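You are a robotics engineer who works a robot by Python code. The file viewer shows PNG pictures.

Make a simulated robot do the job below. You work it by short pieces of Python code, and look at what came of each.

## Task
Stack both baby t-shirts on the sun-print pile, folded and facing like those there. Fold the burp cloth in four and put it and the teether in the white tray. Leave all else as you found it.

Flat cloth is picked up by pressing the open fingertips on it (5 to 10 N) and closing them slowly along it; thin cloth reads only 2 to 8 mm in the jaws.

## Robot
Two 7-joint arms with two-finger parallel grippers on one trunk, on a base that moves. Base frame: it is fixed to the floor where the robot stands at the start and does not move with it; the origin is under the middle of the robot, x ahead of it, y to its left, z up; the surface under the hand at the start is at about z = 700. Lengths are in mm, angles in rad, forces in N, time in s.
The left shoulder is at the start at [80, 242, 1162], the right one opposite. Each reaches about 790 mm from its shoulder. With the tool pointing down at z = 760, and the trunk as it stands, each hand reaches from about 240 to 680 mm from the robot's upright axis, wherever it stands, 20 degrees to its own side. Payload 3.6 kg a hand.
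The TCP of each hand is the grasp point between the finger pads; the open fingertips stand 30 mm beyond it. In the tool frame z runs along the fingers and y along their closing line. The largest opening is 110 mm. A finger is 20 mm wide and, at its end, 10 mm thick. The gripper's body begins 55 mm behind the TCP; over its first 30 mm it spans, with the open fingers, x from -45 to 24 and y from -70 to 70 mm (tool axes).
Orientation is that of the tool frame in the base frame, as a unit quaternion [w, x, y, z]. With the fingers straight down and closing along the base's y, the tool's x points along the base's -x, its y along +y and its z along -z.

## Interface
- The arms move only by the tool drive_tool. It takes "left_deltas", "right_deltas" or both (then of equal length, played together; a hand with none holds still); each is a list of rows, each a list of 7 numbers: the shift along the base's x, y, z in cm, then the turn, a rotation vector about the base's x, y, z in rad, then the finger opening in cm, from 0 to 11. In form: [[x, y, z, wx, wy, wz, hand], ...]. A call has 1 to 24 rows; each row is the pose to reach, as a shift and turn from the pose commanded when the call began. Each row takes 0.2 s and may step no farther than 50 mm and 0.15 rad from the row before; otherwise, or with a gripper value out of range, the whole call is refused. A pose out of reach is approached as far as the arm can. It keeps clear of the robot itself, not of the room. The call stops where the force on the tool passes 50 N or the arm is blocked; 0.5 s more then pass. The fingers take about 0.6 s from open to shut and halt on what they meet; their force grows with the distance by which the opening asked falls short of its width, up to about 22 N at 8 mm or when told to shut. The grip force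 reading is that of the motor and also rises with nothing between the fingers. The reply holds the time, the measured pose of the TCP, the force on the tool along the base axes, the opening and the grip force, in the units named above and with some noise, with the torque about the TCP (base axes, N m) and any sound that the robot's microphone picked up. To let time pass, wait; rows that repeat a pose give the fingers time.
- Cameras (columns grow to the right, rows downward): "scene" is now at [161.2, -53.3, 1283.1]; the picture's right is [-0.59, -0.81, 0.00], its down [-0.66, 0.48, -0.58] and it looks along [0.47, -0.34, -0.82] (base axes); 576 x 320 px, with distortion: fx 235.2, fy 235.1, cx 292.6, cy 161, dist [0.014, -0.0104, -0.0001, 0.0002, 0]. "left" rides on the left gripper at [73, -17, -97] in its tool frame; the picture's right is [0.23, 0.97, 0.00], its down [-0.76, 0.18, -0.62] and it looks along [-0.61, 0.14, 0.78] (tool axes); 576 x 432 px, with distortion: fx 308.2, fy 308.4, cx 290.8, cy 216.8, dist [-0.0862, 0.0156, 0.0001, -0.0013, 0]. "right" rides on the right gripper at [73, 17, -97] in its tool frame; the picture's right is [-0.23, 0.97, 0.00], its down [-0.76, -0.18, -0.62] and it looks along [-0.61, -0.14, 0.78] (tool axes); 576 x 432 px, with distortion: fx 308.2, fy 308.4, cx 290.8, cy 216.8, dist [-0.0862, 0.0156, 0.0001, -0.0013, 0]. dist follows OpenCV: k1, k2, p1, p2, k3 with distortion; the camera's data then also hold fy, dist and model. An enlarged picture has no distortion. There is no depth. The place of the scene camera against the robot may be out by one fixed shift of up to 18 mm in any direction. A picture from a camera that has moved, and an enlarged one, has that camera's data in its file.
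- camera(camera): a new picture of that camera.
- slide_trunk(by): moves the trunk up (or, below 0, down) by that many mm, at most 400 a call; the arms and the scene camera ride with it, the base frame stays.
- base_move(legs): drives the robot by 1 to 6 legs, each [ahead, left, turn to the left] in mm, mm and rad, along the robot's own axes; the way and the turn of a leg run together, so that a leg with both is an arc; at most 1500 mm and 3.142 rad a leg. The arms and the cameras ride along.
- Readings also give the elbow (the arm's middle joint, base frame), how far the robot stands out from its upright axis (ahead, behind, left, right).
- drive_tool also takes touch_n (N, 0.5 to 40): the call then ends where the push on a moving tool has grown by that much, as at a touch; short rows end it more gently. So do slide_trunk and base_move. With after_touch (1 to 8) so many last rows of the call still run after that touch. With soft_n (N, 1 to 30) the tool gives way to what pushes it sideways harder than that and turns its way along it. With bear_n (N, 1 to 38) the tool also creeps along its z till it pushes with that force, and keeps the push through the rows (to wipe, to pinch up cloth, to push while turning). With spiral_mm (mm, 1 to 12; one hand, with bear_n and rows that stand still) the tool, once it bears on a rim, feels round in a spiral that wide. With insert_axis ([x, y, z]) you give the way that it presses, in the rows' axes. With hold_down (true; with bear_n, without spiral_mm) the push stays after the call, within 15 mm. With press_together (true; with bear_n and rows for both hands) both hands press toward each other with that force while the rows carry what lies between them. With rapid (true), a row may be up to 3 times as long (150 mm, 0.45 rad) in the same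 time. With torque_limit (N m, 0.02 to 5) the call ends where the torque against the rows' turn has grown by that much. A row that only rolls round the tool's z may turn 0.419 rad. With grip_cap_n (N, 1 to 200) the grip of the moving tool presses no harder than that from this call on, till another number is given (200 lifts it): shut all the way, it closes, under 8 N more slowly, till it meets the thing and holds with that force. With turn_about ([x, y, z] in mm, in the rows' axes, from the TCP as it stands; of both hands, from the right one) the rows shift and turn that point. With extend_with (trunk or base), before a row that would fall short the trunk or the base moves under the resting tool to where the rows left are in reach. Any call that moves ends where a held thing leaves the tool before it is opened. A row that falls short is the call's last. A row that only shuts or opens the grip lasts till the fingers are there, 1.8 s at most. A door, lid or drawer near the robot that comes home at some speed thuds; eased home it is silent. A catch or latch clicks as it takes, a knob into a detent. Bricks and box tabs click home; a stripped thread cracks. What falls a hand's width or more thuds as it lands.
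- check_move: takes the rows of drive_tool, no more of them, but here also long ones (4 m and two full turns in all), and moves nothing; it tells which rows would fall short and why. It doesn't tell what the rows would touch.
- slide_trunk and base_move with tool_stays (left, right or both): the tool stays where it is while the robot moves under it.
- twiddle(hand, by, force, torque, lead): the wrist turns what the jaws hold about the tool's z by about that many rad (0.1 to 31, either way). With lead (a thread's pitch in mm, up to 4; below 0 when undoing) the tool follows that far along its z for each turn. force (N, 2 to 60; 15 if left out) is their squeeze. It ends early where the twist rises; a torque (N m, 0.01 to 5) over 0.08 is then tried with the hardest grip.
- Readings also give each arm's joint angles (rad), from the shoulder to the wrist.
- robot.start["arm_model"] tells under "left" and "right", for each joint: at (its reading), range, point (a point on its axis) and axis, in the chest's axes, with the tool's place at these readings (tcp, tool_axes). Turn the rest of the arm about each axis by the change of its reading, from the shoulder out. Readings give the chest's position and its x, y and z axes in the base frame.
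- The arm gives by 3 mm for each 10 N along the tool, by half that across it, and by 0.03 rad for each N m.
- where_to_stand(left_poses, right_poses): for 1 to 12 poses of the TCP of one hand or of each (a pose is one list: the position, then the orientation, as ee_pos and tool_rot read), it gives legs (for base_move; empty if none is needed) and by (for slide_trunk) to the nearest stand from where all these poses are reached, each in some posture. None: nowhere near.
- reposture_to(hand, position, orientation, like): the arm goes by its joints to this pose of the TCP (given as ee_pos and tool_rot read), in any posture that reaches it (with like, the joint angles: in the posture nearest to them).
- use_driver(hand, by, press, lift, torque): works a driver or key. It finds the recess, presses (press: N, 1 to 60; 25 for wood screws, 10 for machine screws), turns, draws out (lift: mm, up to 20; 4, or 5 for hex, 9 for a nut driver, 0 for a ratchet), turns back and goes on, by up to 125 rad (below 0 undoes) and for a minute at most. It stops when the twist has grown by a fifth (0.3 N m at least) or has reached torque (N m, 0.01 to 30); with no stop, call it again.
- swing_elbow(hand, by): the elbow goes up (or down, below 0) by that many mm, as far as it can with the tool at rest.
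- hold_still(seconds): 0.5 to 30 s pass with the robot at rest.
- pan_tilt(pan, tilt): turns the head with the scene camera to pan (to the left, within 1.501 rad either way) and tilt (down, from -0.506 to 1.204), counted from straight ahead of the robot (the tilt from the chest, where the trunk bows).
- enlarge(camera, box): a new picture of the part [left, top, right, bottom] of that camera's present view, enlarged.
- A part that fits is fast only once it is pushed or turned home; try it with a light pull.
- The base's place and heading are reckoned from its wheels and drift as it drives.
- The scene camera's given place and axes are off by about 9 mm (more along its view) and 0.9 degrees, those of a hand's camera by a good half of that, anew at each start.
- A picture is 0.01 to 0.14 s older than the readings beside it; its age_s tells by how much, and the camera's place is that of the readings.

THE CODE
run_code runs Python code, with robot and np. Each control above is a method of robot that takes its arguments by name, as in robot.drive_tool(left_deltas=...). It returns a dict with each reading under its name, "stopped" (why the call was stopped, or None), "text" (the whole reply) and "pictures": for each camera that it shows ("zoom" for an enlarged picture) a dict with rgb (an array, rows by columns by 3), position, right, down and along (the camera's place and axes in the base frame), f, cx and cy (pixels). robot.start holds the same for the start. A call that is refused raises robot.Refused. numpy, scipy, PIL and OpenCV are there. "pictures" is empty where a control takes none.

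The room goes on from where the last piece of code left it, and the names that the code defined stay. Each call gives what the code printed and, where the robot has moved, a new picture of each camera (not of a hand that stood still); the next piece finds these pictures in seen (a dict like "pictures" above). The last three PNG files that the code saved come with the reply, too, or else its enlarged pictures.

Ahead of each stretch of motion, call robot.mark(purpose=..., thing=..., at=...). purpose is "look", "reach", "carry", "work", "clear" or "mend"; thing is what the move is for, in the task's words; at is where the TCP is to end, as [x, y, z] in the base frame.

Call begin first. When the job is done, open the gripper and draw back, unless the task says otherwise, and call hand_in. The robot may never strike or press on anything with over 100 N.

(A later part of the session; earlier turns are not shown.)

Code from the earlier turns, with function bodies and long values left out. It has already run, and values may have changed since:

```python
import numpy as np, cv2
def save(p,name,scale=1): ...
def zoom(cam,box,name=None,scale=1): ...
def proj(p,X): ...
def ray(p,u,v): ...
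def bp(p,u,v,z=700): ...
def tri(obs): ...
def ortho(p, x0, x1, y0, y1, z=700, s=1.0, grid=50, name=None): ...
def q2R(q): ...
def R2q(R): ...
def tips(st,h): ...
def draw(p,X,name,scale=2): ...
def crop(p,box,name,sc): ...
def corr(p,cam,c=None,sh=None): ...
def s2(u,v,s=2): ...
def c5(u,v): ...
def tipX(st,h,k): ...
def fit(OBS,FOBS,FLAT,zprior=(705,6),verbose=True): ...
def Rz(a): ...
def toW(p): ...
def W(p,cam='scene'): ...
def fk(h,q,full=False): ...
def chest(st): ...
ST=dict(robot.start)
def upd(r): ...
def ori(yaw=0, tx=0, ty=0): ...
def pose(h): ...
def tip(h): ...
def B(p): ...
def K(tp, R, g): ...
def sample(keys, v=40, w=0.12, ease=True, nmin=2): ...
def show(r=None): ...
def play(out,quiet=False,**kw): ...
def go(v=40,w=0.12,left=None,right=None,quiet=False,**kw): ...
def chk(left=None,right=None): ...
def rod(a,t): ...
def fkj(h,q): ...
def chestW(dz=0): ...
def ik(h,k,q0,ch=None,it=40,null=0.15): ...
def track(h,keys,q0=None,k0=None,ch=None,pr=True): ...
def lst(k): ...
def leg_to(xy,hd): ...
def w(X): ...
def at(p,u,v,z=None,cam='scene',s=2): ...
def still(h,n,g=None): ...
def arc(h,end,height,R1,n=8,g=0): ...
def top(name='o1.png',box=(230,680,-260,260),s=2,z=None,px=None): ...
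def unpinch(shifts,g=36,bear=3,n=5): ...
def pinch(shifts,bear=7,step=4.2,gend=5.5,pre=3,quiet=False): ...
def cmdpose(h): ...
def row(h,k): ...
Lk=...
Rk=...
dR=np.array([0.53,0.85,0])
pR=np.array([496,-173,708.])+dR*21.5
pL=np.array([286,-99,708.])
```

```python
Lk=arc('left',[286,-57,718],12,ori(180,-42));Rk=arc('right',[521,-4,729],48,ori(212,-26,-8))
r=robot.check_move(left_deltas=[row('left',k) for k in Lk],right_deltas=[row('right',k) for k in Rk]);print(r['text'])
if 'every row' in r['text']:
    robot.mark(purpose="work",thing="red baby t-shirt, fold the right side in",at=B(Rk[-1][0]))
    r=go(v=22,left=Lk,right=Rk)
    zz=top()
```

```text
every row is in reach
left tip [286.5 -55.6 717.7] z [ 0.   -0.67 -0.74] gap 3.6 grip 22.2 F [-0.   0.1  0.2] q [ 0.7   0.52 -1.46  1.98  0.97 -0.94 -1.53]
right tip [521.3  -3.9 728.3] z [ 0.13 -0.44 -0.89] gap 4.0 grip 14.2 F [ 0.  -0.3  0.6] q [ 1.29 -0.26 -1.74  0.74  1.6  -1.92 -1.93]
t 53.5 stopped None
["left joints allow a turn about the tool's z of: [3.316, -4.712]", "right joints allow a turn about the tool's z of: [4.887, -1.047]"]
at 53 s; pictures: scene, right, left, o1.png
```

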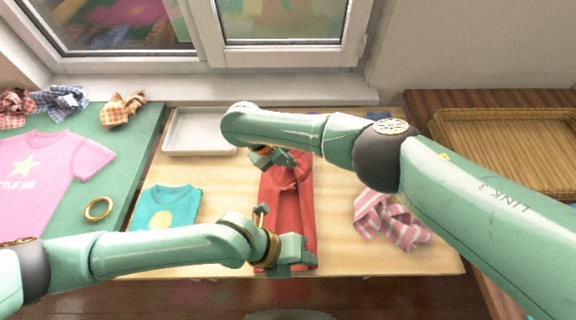

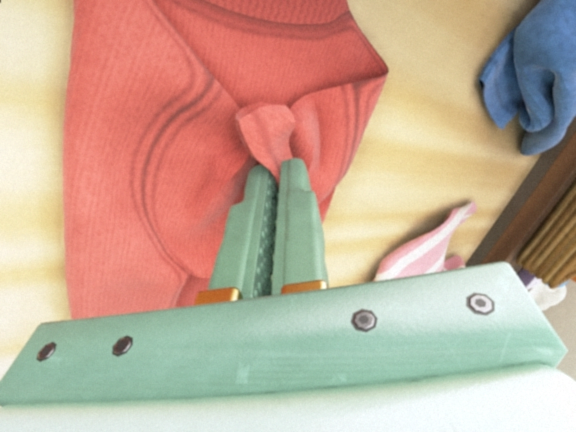

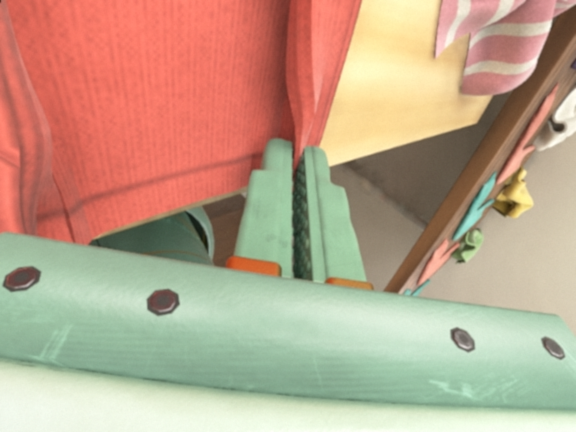

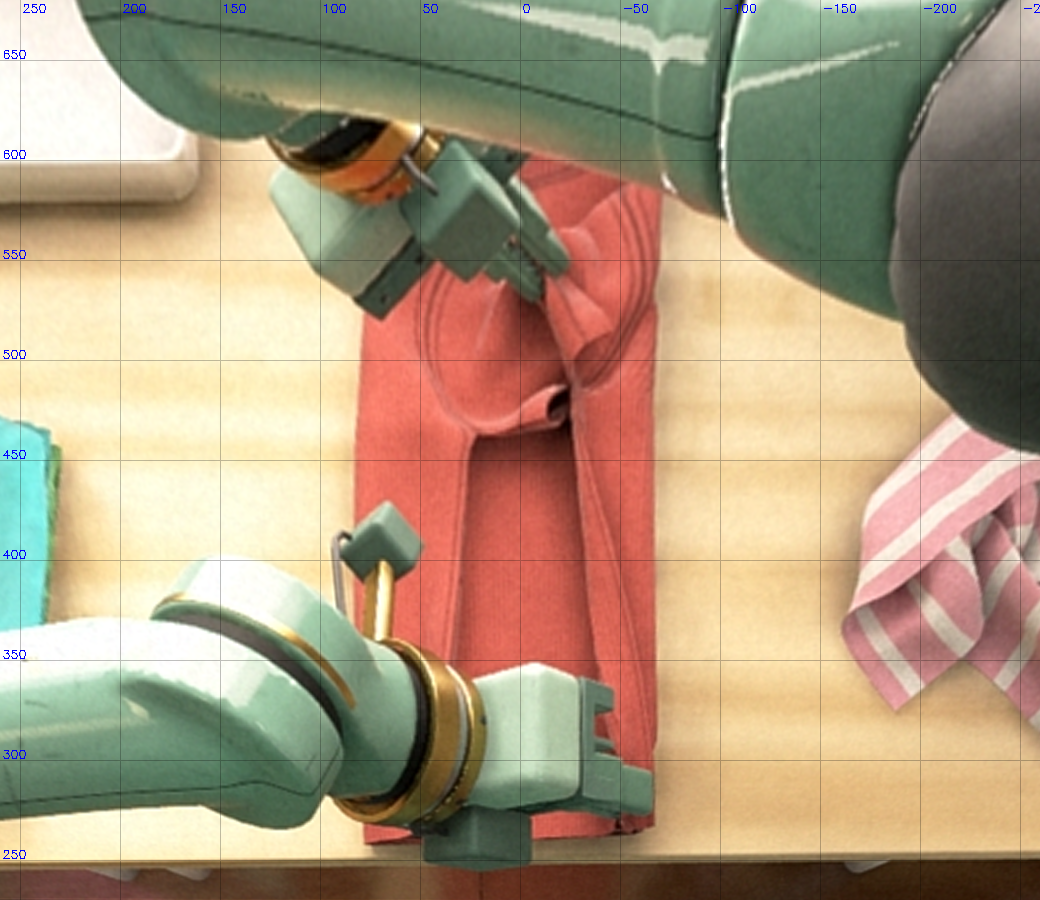

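```python
robot.mark(purpose="clear",thing="red baby t-shirt, right side",at=B([492,60,780]))
tl,tr=tip('left'),tip('right');Rl,Rr=pose('left')[1],pose('right')[1]
r=go(v=12,w=0.11,left=[K(tl+[0,7,4],ori(180,-33),20),K([286,-30,717],ori(180,-14),22),K([286,-10,714],ori(180,-4),22),K([286,6,716],ori(180,0),24),K([288,14,750],ori(180,0),30)],
 right=[K(tr+[-5,8,3],Rr,24),K([508,22,727],ori(208,-14,-6),26),K([501,42,725],ori(205,-5,-5),26),K([496,56,727],ori(203,0,-5),28),K([490,62,760],ori(200,0,-5),30)])
zz=top()
```

```text
left tip [287.6  13.8 749.8] z [ 0.  0. -1.] gap 28.6 grip 0.1 F [-0.2  0.  -0.2] q [ 1.05  0.28 -1.63  2.05  1.54 -2.04 -0.71]
right tip [490.   61.6 759.4] z [ 0.09 -0.01 -1.  ] gap 28.2 grip 0.0 F [0.3 0.  0.4] q [ 1.32 -0.04 -1.61  1.22  1.6  -1.66 -1.68]
t 56.3 stopped None
["left joints allow a turn about the tool's z of: [2.269, -3.665]", "right joints allow a turn about the tool's z of: [4.712, -1.222]"]
at 56 s; pictures: scene, right, left, o1.png
```

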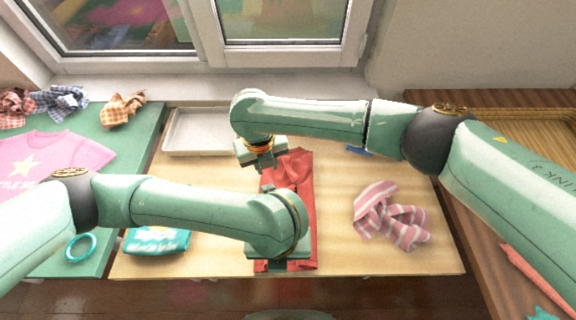

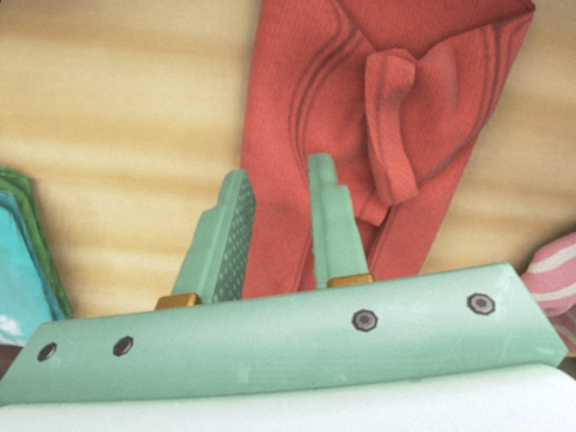

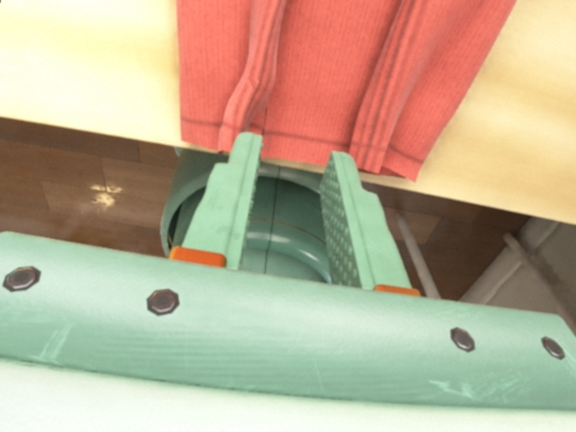

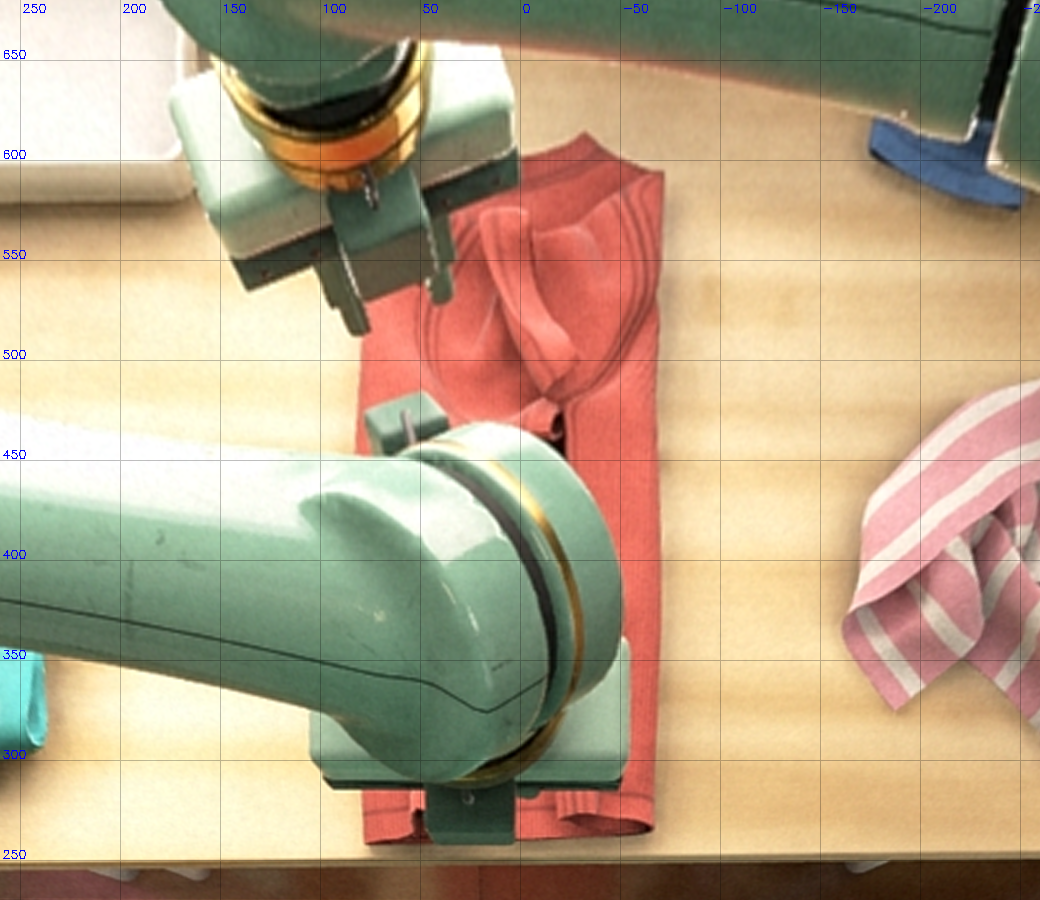

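```python
za=zoom('right',[300,10,500,240],'z1.png',2);zb=zoom('scene',[250,145,346,198],'z2.png',2);zc=zoom('left',[160,0,480,200],'z3.png',2)
```

```text
at 56 s; pictures: z1.png, z2.png, z3.png
```

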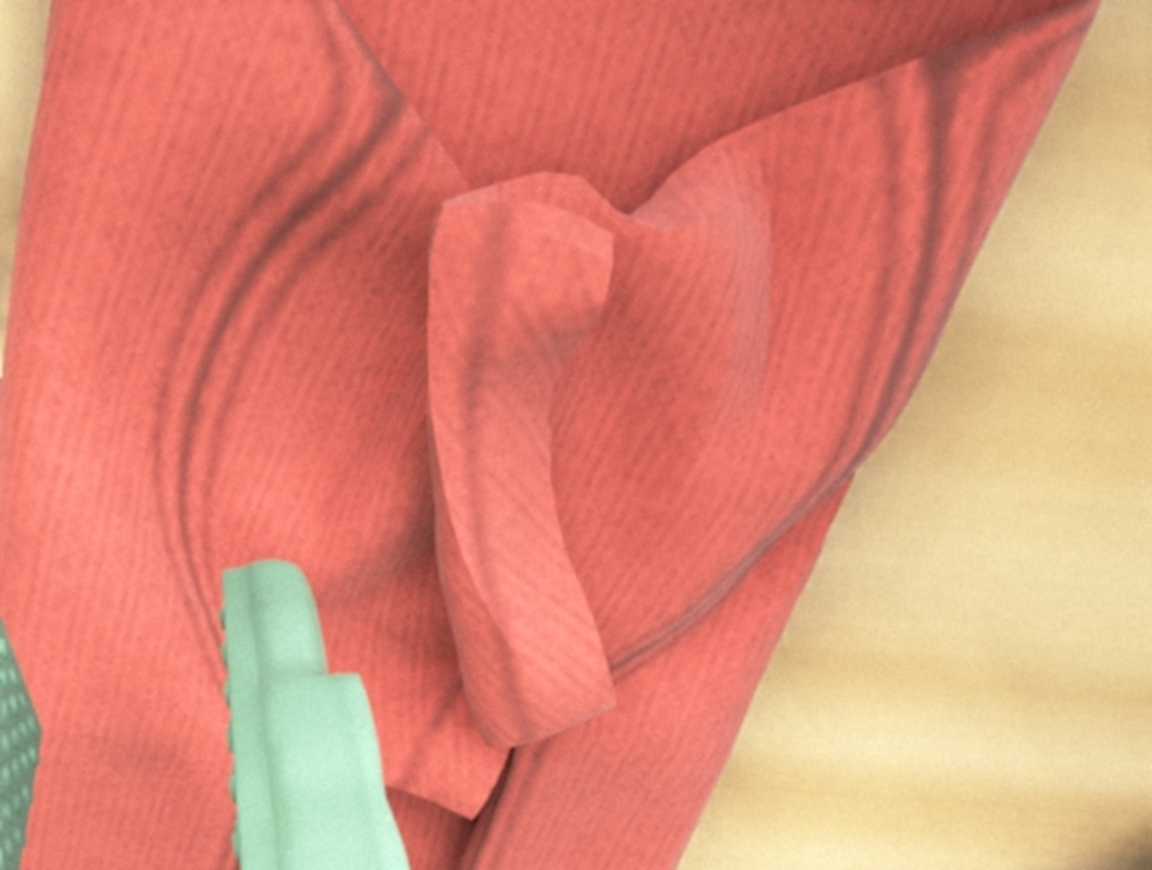

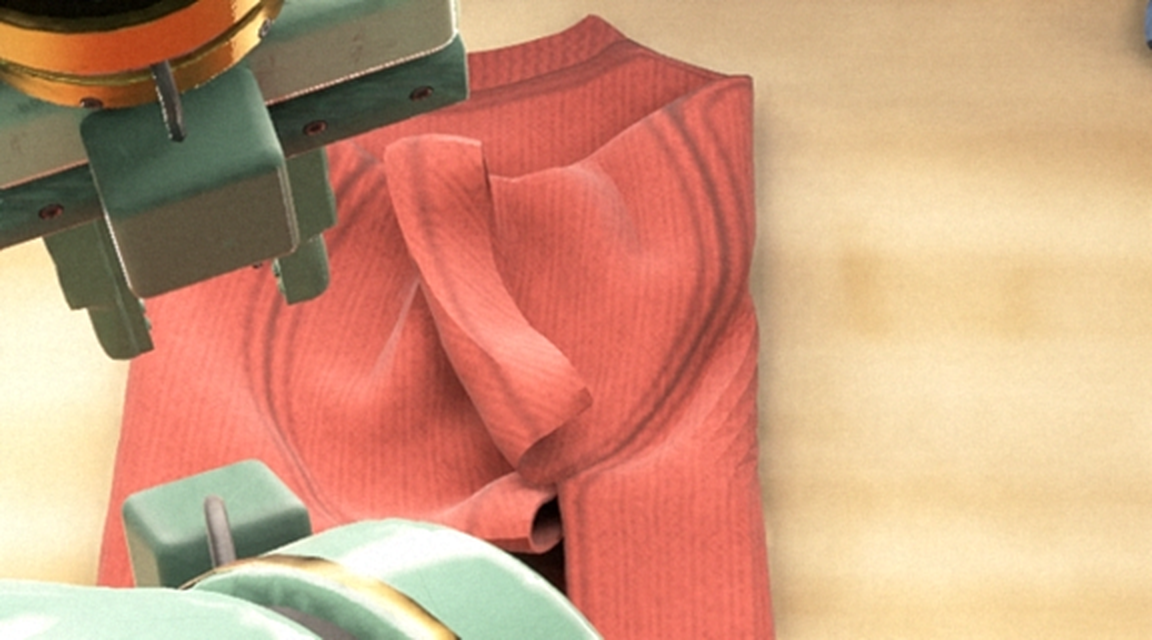

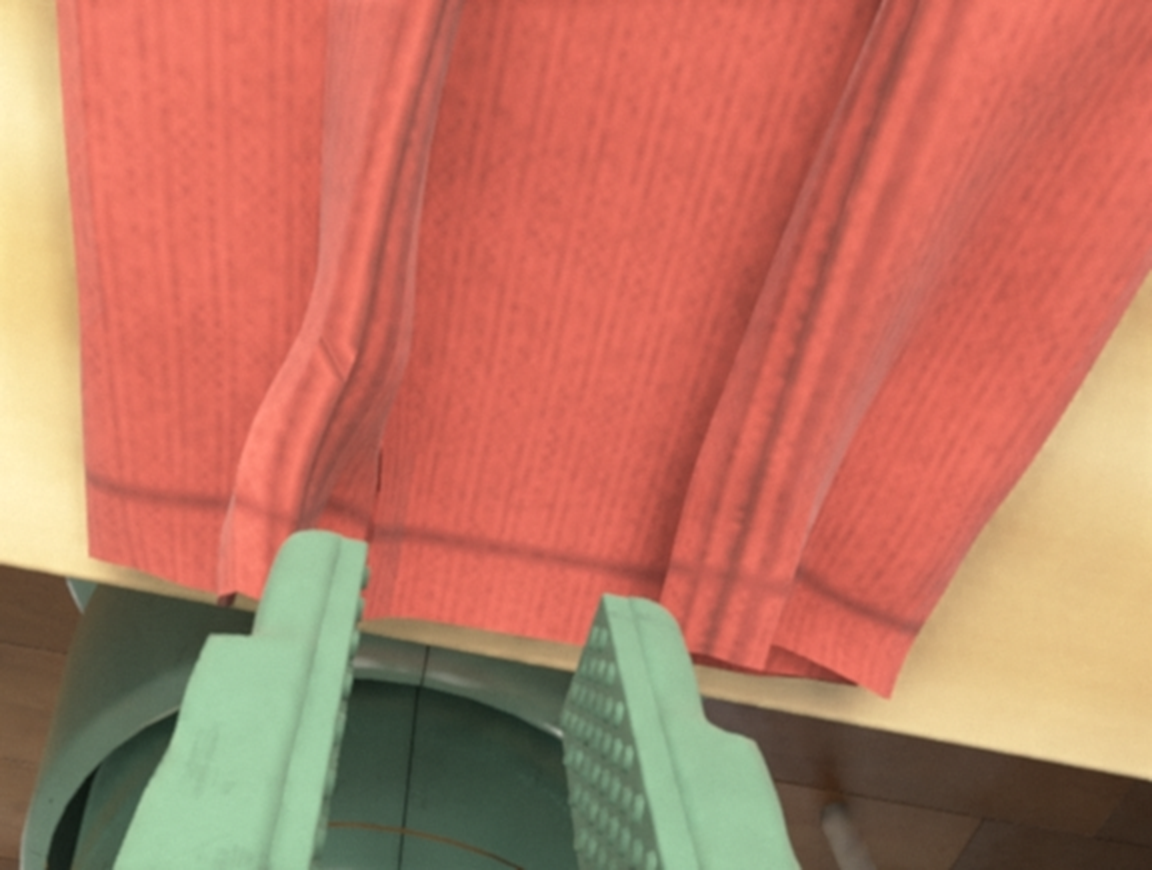

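```python
def T2(a,ua,b,ub,ca='right',cb='scene'): 
    X,e=tri([(W(a,ca),*s2(*ua)),(W(b,cb),*s2(*ub))]);return X.round(1),e
print('cuff far',T2(za,(613,234),zb,(481,141)));print('cuff near',T2(za,(617,707),zb,(591,400)));print('seam R',T2(za,(938,52),zb,(712,82)));print('cuffL',T2(za,(473,820),zb,(545,553)))
for n,uv in(('hl',(88,556)),('hr',(891,697)),('mid',(480,632))): print(n,at(zc,*uv,707,'left'))
for lean in(15,25):
  Lk=[K([295,70,770],ori(-130,-10),34),K([287,58,735],ori(-90,-lean),34),K([287,58,703],ori(-90,-lean),34),K([440,58,830],ori(-90,-lean),0),K([570,58,730],ori(-90,-lean,10),0)]
  Rk=[K([430,-80,790],ori(150,10),34),K([287,-46,735],ori(90,lean),34),K([287,-46,703],ori(90,lean),34),K([440,-46,830],ori(90,lean),0),K([570,-46,730],ori(90,lean,10),0)]
  track('left',Lk);track('right',Rk);r=chk(Lk,Rk)
```

```text
cuff far (array([546.8,   1.5, 738.5]), [6.7, 6.7])
cuff near (array([479.1, -23.8, 736.4]), [5.6, 5.6])
seam R (array([576.5, -51.9, 711.1]), [13.3, 13.3])
cuffL (array([447.1, -12.4, 726. ]), [6.3, 6.3])
hl [265.2  75.2 707. ]
hr [269.8 -68.3 707. ]
mid [266.    7.9 707. ]
left [295.  70. 770.] err 0 [ 0.97  0.61 -1.48  2.27  1.42 -1.82 -0.12] elb [276. 397. 974.] wr [295. 108. 987.]
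left [287.  58. 735.] err 0 [ 0.79  0.62 -1.41  2.2   1.24 -1.67  0.41] elb [239. 400. 945.] wr [287. 115. 948.]
left [287.  58. 703.] err 0 [ 0.73  0.61 -1.42  2.12  1.15 -1.58  0.32] elb [227. 398. 935.] wr [287. 115. 916.]
left [440.  58. 830.] err 0 [ 1.16  0.54 -1.26  1.89  1.73 -1.77  0.21] elb [ 321.  377. 1015.] wr [ 440.  115. 1043.]
left [570.  58. 730.] err 0 [ 1.21  0.07 -1.15  0.66  1.78 -1.67 -0.59] elb [ 356.  236. 1014.] wr [608. 115. 939.]
right [430. -80. 790.] err 0 [ 1.28  0.58 -1.52  1.88  1.65 -1.58 -0.84] elb [ 332. -388. 1041.] wr [ 430. -118. 1007.]
right [287. -46. 735.] err 0 [ 0.96  0.59 -1.61  2.19  1.22 -1.56  0.5 ] elb [ 279. -391.  969.] wr [ 287. -103.  948.]
right [287. -46. 703.] err 0 [ 0.89  0.58 -1.61  2.1   1.14 -1.48  0.42] elb [ 267. -389.  955.] wr [ 287. -103.  916.]
right [440. -46. 830.] err 0 [ 1.28  0.53 -1.41  1.88  1.73 -1.63  0.22] elb [ 340. -374. 1041.] wr [ 440. -103. 1043.]
right [570. -46. 730.] err 0 [ 1.25  0.06 -1.28  0.65  1.87 -1.6  -0.59] elb [ 363. -232. 1022.] wr [ 608. -103.  939.]
every row is in reach
left [295.  70. 770.] err 0 [ 0.97  0.61 -1.48  2.27  1.42 -1.82 -0.12] elb [276. 397. 974.] wr [295. 108. 987.]
left [287.  58. 735.] err 0 [ 0.67  0.73 -1.31  2.22  1.16 -1.4   0.16] elb [207. 429. 947.] wr [287. 151. 934.]
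left [287.  58. 703.] err 0 [ 0.62  0.71 -1.32  2.12  1.1  -1.31  0.08] elb [197. 424. 937.] wr [287. 151. 902.]
left [440.  58. 830.] err 0 [ 1.08  0.62 -1.19  1.91  1.7  -1.56  0.02] elb [ 298.  402. 1005.] wr [ 440.  151. 1029.]
left [570.  58. 730.] err 0 [ 1.17  0.14 -1.1   0.69  1.88 -1.59 -0.73] elb [ 350.  259. 1004.] wr [607. 151. 926.]
right [430. -80. 790.] err 0 [ 1.28  0.58 -1.52  1.88  1.65 -1.58 -0.84] elb [ 332. -388. 1041.] wr [ 430. -118. 1007.]
right [287. -46. 735.] err 0 [ 0.84  0.71 -1.51  2.21  1.12 -1.31  0.28] elb [ 245. -424.  965.] wr [ 287. -139.  935.]
right [287. -46. 703.] err 0 [ 0.78  0.69 -1.51  2.11  1.05 -1.23  0.2 ] elb [ 235. -419.  953.] wr [ 287. -139.  903.]
right [440. -46. 830.] err 0 [ 1.2   0.63 -1.35  1.91  1.69 -1.42  0.04] elb [ 319. -402. 1031.] wr [ 440. -139. 1030.]
right [570. -46. 730.] err 0 [ 1.21  0.14 -1.23  0.69  1.97 -1.52 -0.73] elb [ 357. -257. 1012.] wr [ 607. -138.  926.]
every row is in reach
at 56 s; pictures: scene
```

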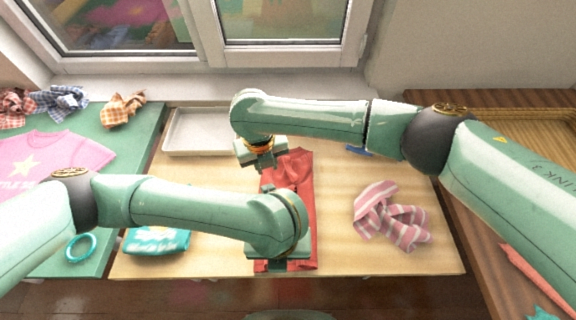

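```python
S3=dict(ST)
draw(corr(zb,'scene'),tips(ST,'right'),'z1.png')
R3=robot.camera(camera='right')['pictures']['right']
draw(corr(R3,'right'),tips(ST,'right'),'z2.png')
print({k:v for k,v in za.items() if k!='rgb'});print({k:v for k,v in R3.items() if k!='rgb'})
zd=zoom('scene',[120,140,340,290],'z3.png',2)
```

```text
{'position': array([445.2, -49.4, 891.9]), 'right': array([-0.207, -0.978,  0.015]), 'down': array([-0.815,  0.181,  0.551]), 'along': array([-0.542,  0.102, -0.834]), 'f': 540.9, 'cx': 80.6, 'cy': 392.8, 'age_s': 0.028}
{'position': array([445.2, -49.4, 891.9]), 'right': array([-0.207, -0.978,  0.015]), 'down': array([-0.815,  0.181,  0.551]), 'along': array([-0.542,  0.102, -0.834]), 'f': 308.2, 'cx': 290.8, 'cy': 216.8, 'fy': 308.4, 'dist': array([-0.086,  0.016,  0.   , -0.001,  0.   ]), 'model': 'radial', 'age_s': 0.028}
at 56 s; pictures: z1.png, z2.png, z3.png
```

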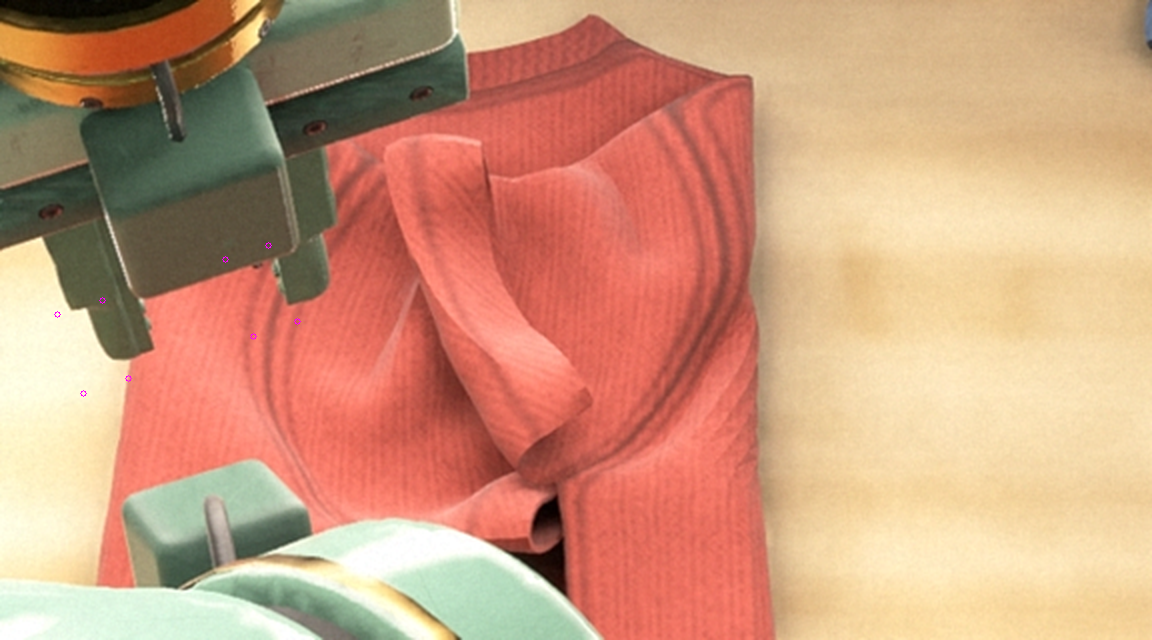

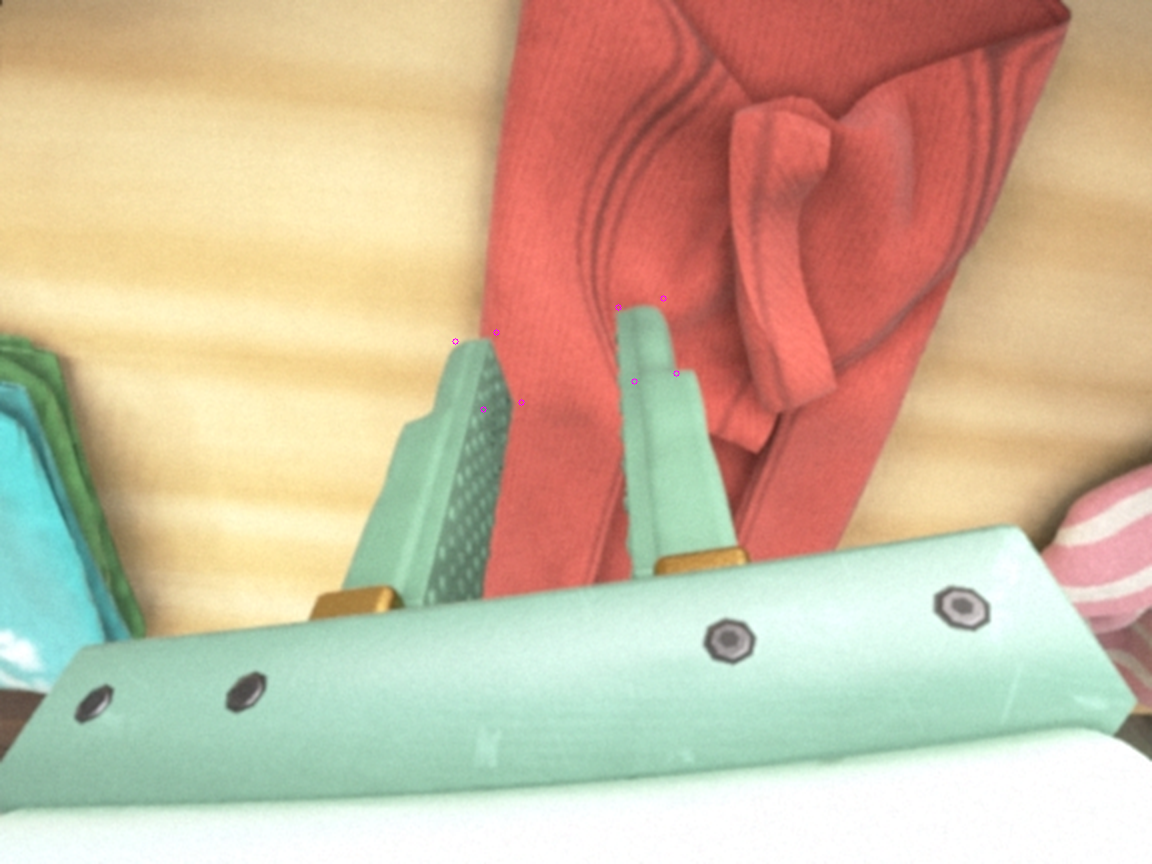

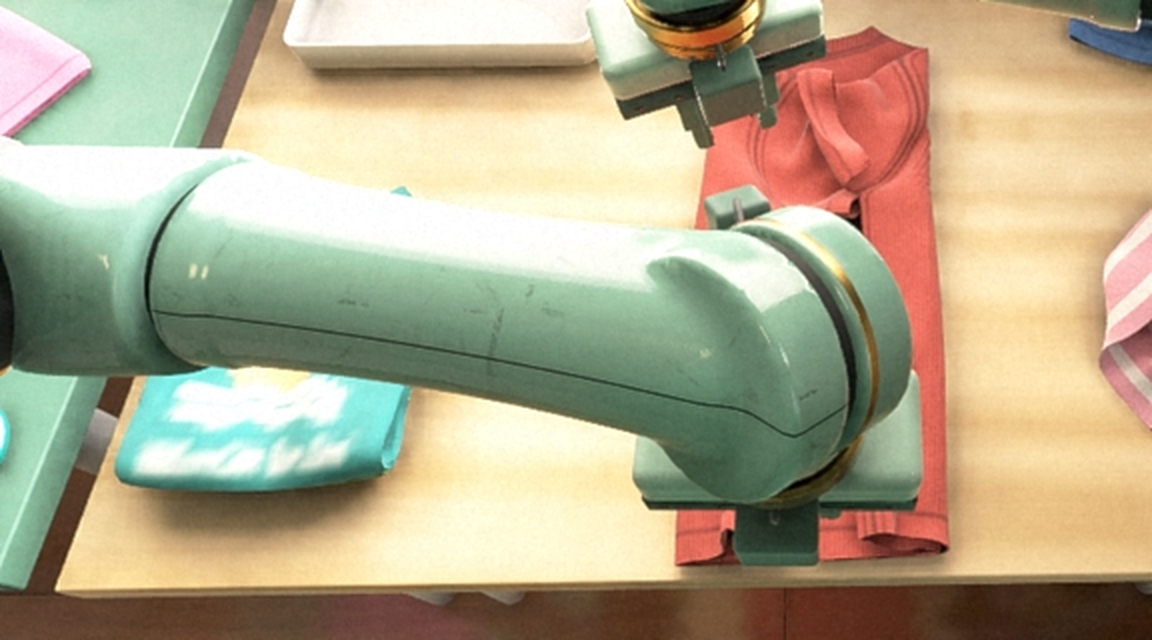

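```python
LOG=[]
Lk=[K([290,50,760],ori(-140,-6),34),K([290,60,750],ori(-100,-10),36),K([290,55,730],ori(-90,-10),36)]
Rk=[K([450,-50,775],ori(150,6),34),K([340,-65,765],ori(100,10),36),K([293,-46,730],ori(90,10),36)]
robot.mark(purpose="reach",thing="red baby t-shirt, hem corners",at=B([290,55,738]))
r=go(v=40,w=0.135,left=Lk,right=Rk)
zz=top()
```

```text
left tip [290.2  55.6 729.5] z [-0.   -0.17 -0.99] gap 34.6 grip 0.0 F [-0.3 -0.   0. ] q [ 0.82  0.55 -1.44  2.16  1.3  -1.8   0.49]
right tip [292.3 -45.3 730.4] z [ 0.    0.17 -0.98] gap 34.2 grip 0.0 F [ 0.3 -0.2  0.3] q [ 1.1   0.51 -1.74  2.14  1.28 -1.58  0.62]
t 60.0 stopped None
["left joints allow a turn about the tool's z of: [3.665, -2.967]", "right joints allow a turn about the tool's z of: [2.443, -4.014]"]
at 60 s; pictures: scene, right, left, o1.png
```

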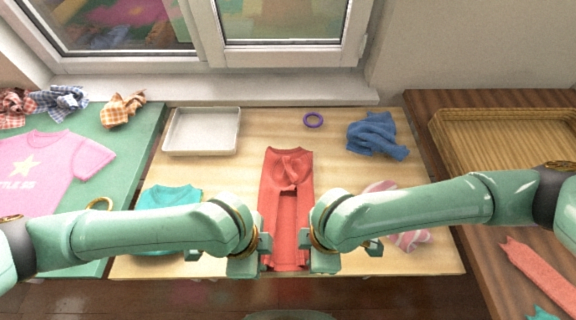

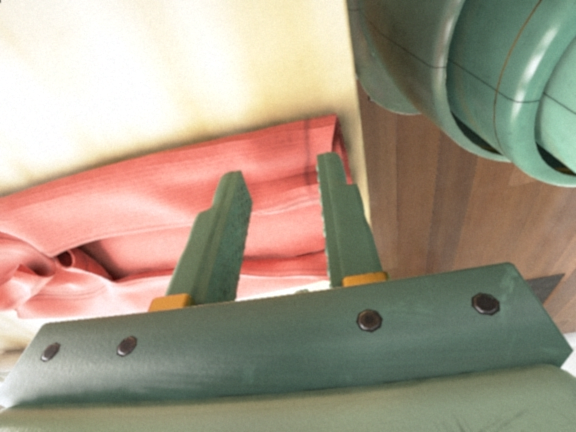

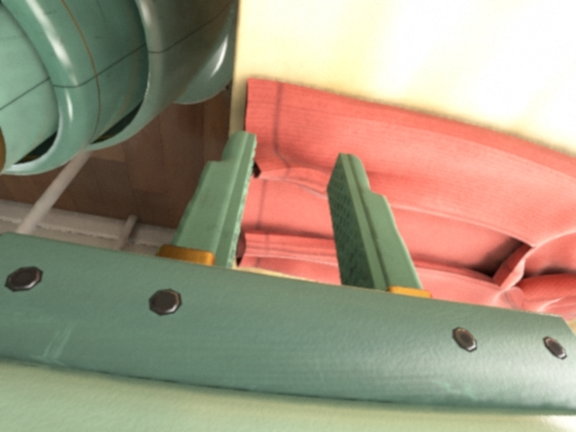

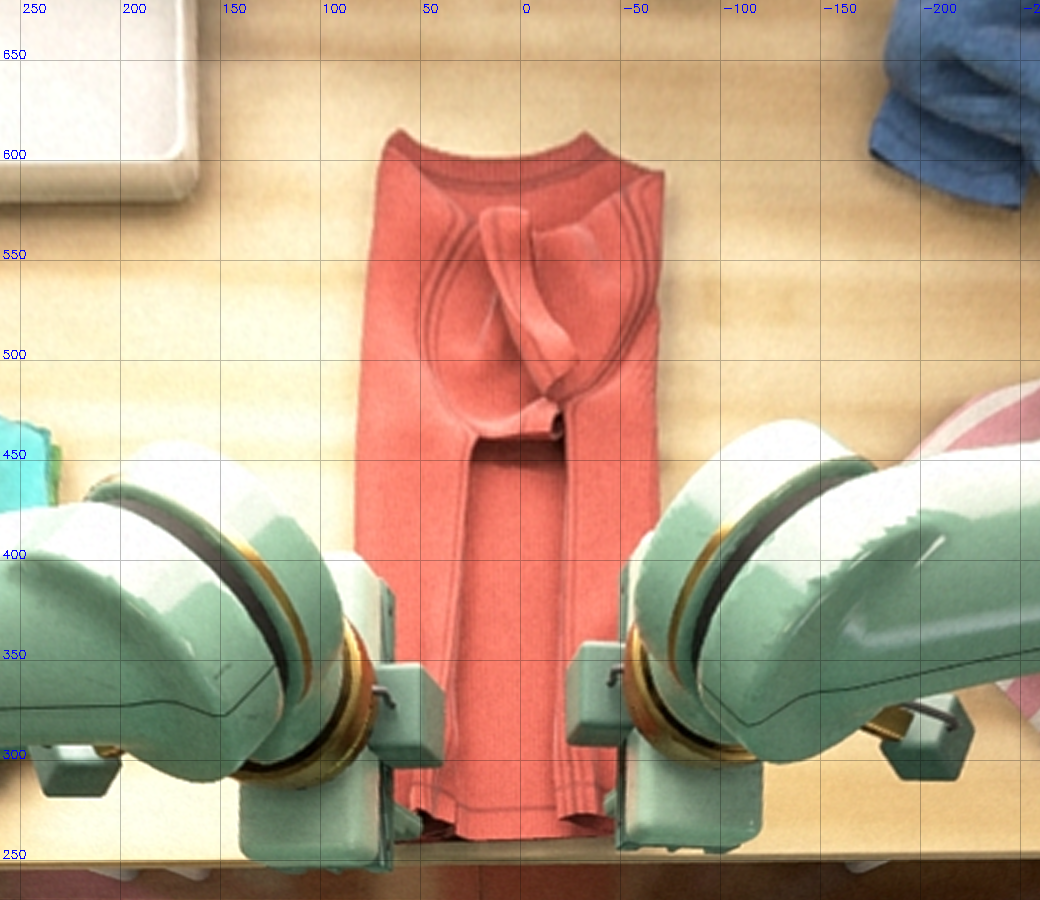

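```python
LOG.append((dict(ST),dict(seen)))
a=at(seen['left'],248,80,709,'left',1);b=at(seen['left'],252,165,709,'left',1);c=at(seen['right'],335,114,709,'right',1);d=at(seen['right'],345,150,706,'right',1)
print(a,b,c,d)
xl=a[0]+6+17;xr=c[0]+5+17
yl=a[1]-19;yr=c[1]+19;print(xl,yl,xr,yr)
r=go(v=14,left=[K([xl,yl,711],ori(-90,-10),35)],right=[K([xr,yr,711],ori(90,10),35)])
robot.mark(purpose="work",thing="red baby t-shirt, pinch the hem",at=B([xl+15,yl,736]))
r=pinch({'left':[1,0,0],'right':[1,0,0]},step=3.8,pre=3,gend=7)
zoom('left',[180,60,440,260],'z1.png',1);zoom('right',[160,80,420,280],'z2.png',1);
```

```text
[264.2  78.3 709. ] [271.5  33.3 709. ] [263.4 -60.3 709. ] [260.7 -35.9 706. ]
287.2 59.3 285.4 -41.3
left tip [286.8  58.6 711.1] z [ 0.01 -0.18 -0.98] gap 34.6 grip 0.0 F [-0.2 -0.2  0. ] q [ 0.77  0.56 -1.45  2.13  1.21 -1.74  0.44]
right tip [285.8 -41.8 711.6] z [ 0.    0.17 -0.98] gap 34.2 grip 0.0 F [ 0.3 -0.1  1. ] q [ 1.06  0.5  -1.76  2.1   1.22 -1.55  0.6 ]
t 61.0 stopped None
["left joints allow a turn about the tool's z of: [4.014, -3.142]", "right joints allow a turn about the tool's z of: [3.142, -4.014]"]
left tip [301.4  56.8 705.8] z [ 0.01 -0.18 -0.98] gap 5.2 grip 22.3 F [-1.9 -1.1  6.3] q [ 0.78  0.55 -1.44  2.07  1.22 -1.71  0.4 ]
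right tip [299.7 -41.  708.2] z [ 0.    0.17 -0.99] gap 2.8 grip 5.1 F [-1.5  0.   7. ] q [ 1.07  0.49 -1.74  2.05  1.24 -1.52  0.55]
t 63.8 stopped None
["left joints allow a turn about the tool's z of: [4.014, -3.142]", "right joints allow a turn about the tool's z of: [2.618, -4.014]"]
at 64 s; pictures: scene, right, left, z1.png, z2.png
```

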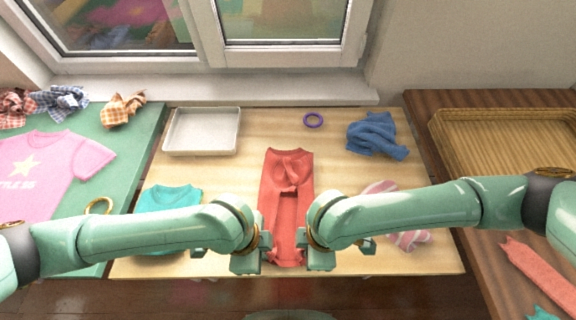

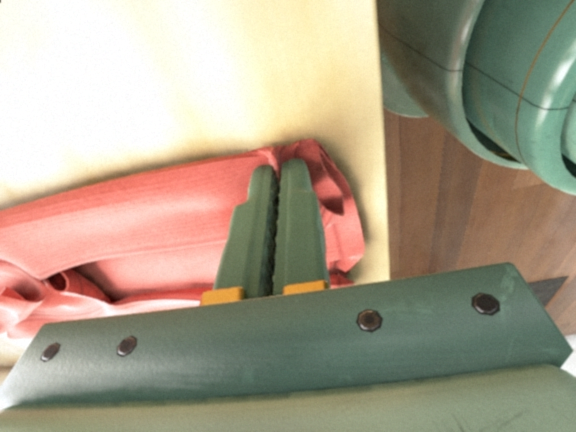

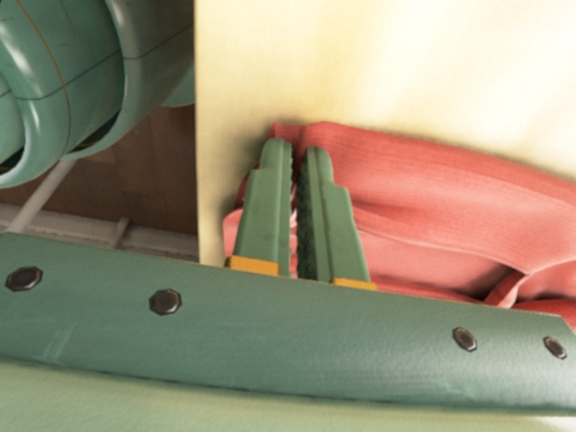

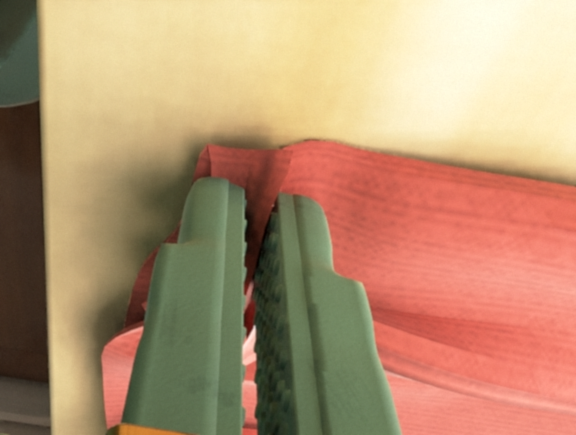

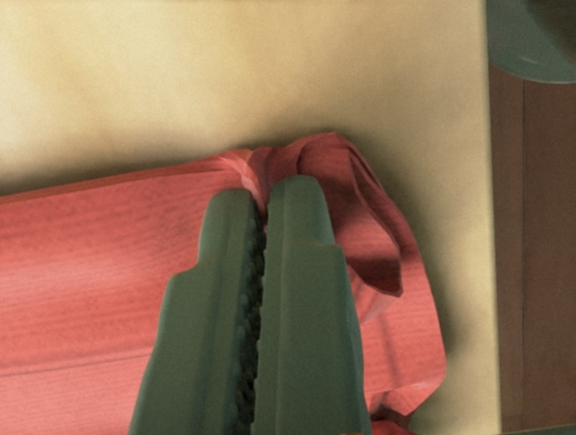

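```python
Lk=arc('left',[556,54,738],100,ori(-90,-12,16),n=10);Rk=arc('right',[552,-44,738],100,ori(90,12,16),n=10)
r=chk(Lk,Rk)
robot.mark(purpose="work",thing="red baby t-shirt, fold in half",at=B(Lk[-1][0]))
r=go(v=26,left=Lk[:4],right=Rk[:4])
```

```text
every row is in reach
left tip [389.9  56.  811.1] z [-0.11 -0.19 -0.98] gap 5.0 grip 21.9 F [-0.5 -0.2 -0.2] q [ 1.12  0.51 -1.3   1.95  1.8  -1.87  0.35]
right tip [388.2 -42.  814.3] z [-0.11  0.19 -0.98] gap 2.8 grip 5.5 F [-0.1 -0.3  0.6] q [ 1.35  0.5  -1.57  1.94  1.8  -1.61  0.34]
t 68.2 stopped None
["left joints allow a turn about the tool's z of: [3.491, -2.618]", "right joints allow a turn about the tool's z of: [2.793, -3.491]"]
at 68 s; pictures: scene, right, left
```

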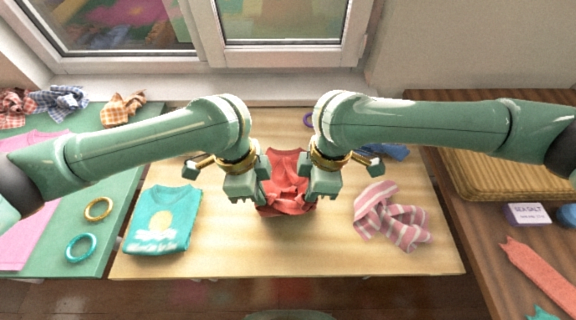

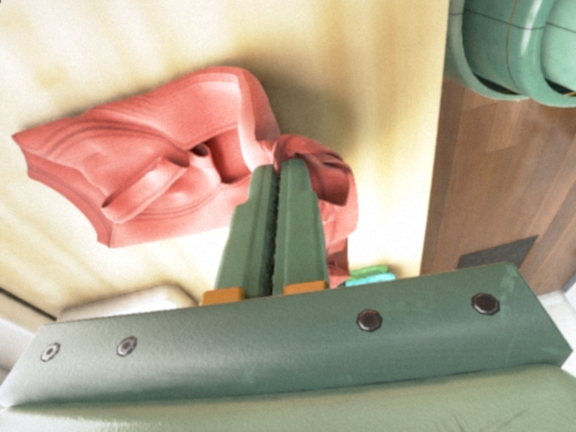

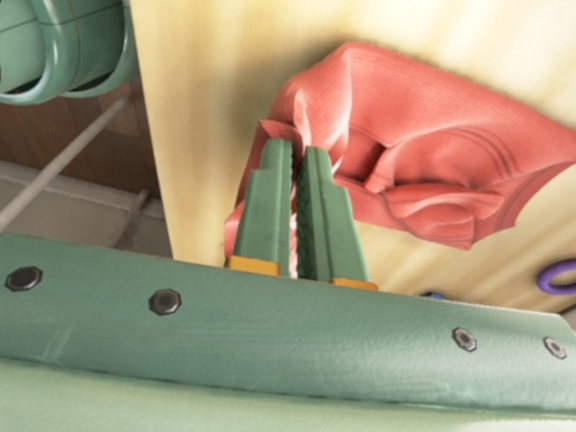

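```python
r=go(v=24,left=Lk[4:],right=Rk[4:])
zz=top()
```

```text
left tip [555.6  54.6 738.7] z [-0.28 -0.21 -0.94] gap 5.0 grip 22.1 F [ 0.  -0.1  0. ] q [ 1.25 -0.02 -1.13  0.51  1.84 -1.82 -0.55]
right tip [551.4 -44.3 738.4] z [-0.27  0.2  -0.94] gap 2.8 grip 5.5 F [0.2 0.3 0.3] q [ 1.3   0.02 -1.4   0.58  2.04 -1.71 -0.53]
t 73.9 stopped None
["left joints allow a turn about the tool's z of: [2.443, -3.491]", "right joints allow a turn about the tool's z of: [3.665, -2.443]"]
at 74 s; pictures: scene, right, left, o1.png
```

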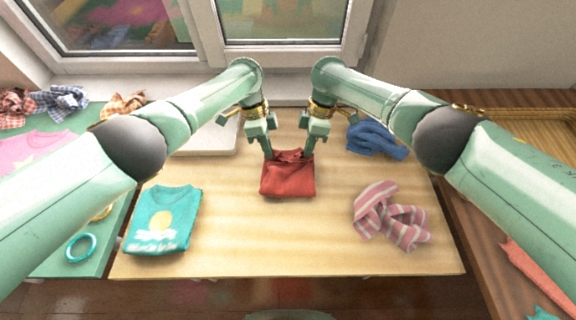

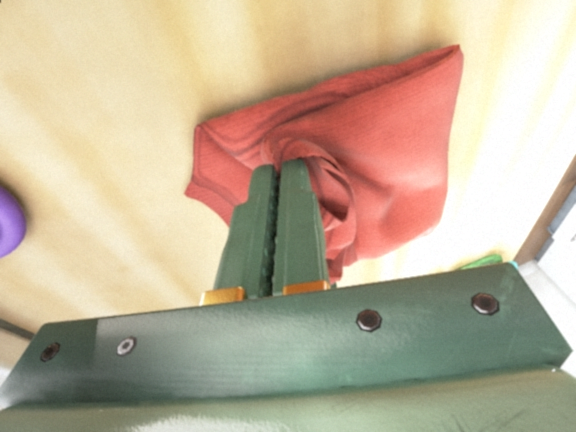

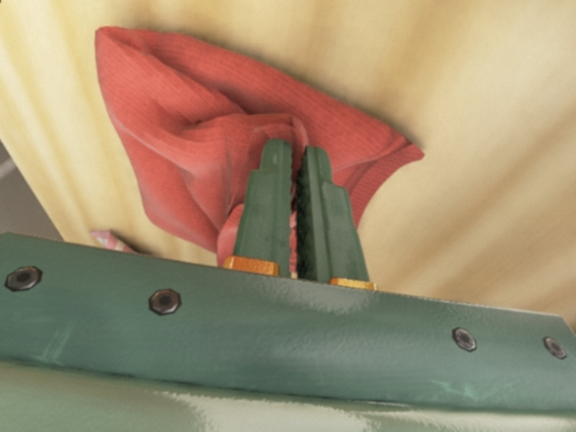

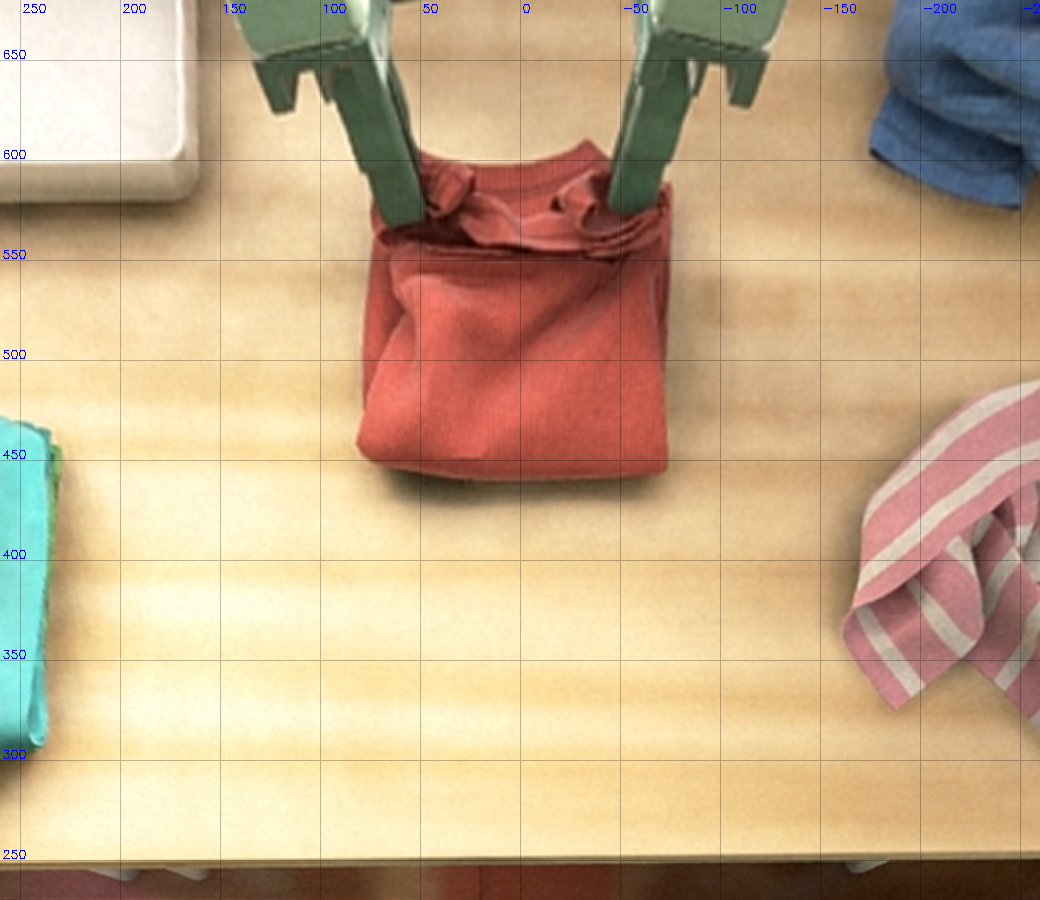

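```python
robot.mark(purpose="clear",thing="red baby t-shirt, hem",at=B([620,60,800]))
tl,tr=tip('left'),tip('right');Rl,Rr=pose('left')[1],pose('right')[1]
Lk=[K(tl+[9,0,1],ori(-90,-12,10),24),K([590,52,730],ori(-90,-10,-4),24),K([612,52,726],ori(-90,-10,-12),24),K([628,54,728],ori(-90,-10,-16),24),K([622,62,770],ori(-90,-10,-16),30)]
Rk=[K(tr+[9,0,1],ori(90,12,10),24),K([586,-42,730],ori(90,10,-4),24),K([608,-42,726],ori(90,10,-12),24),K([624,-44,728],ori(90,10,-16),24),K([618,-52,770],ori(90,10,-16),30)]
r=chk(Lk,Rk)
if 'every row' in r['text']: r=go(v=14,w=0.11,left=Lk,right=Rk)
zz=top()
```

```text
every row is in reach
left tip [621.6  62.3 769.7] z [ 0.28 -0.17 -0.95] gap 29.6 grip 0.2 F [-0.3 -0.2 -0.3] q [ 1.18  0.25 -1.22  1.16  1.32 -1.43 -0.32]
right tip [618.2 -52.1 769.9] z [ 0.28  0.17 -0.95] gap 30.2 grip 0.0 F [-0.1 -0.3  0.3] q [ 1.35  0.28 -1.54  1.18  1.45 -1.24 -0.24]
t 76.6 stopped None
["left joints allow a turn about the tool's z of: [2.618, -3.84]", "right joints allow a turn about the tool's z of: [3.316, -2.618]"]
at 77 s; pictures: scene, right, left, o1.png
```

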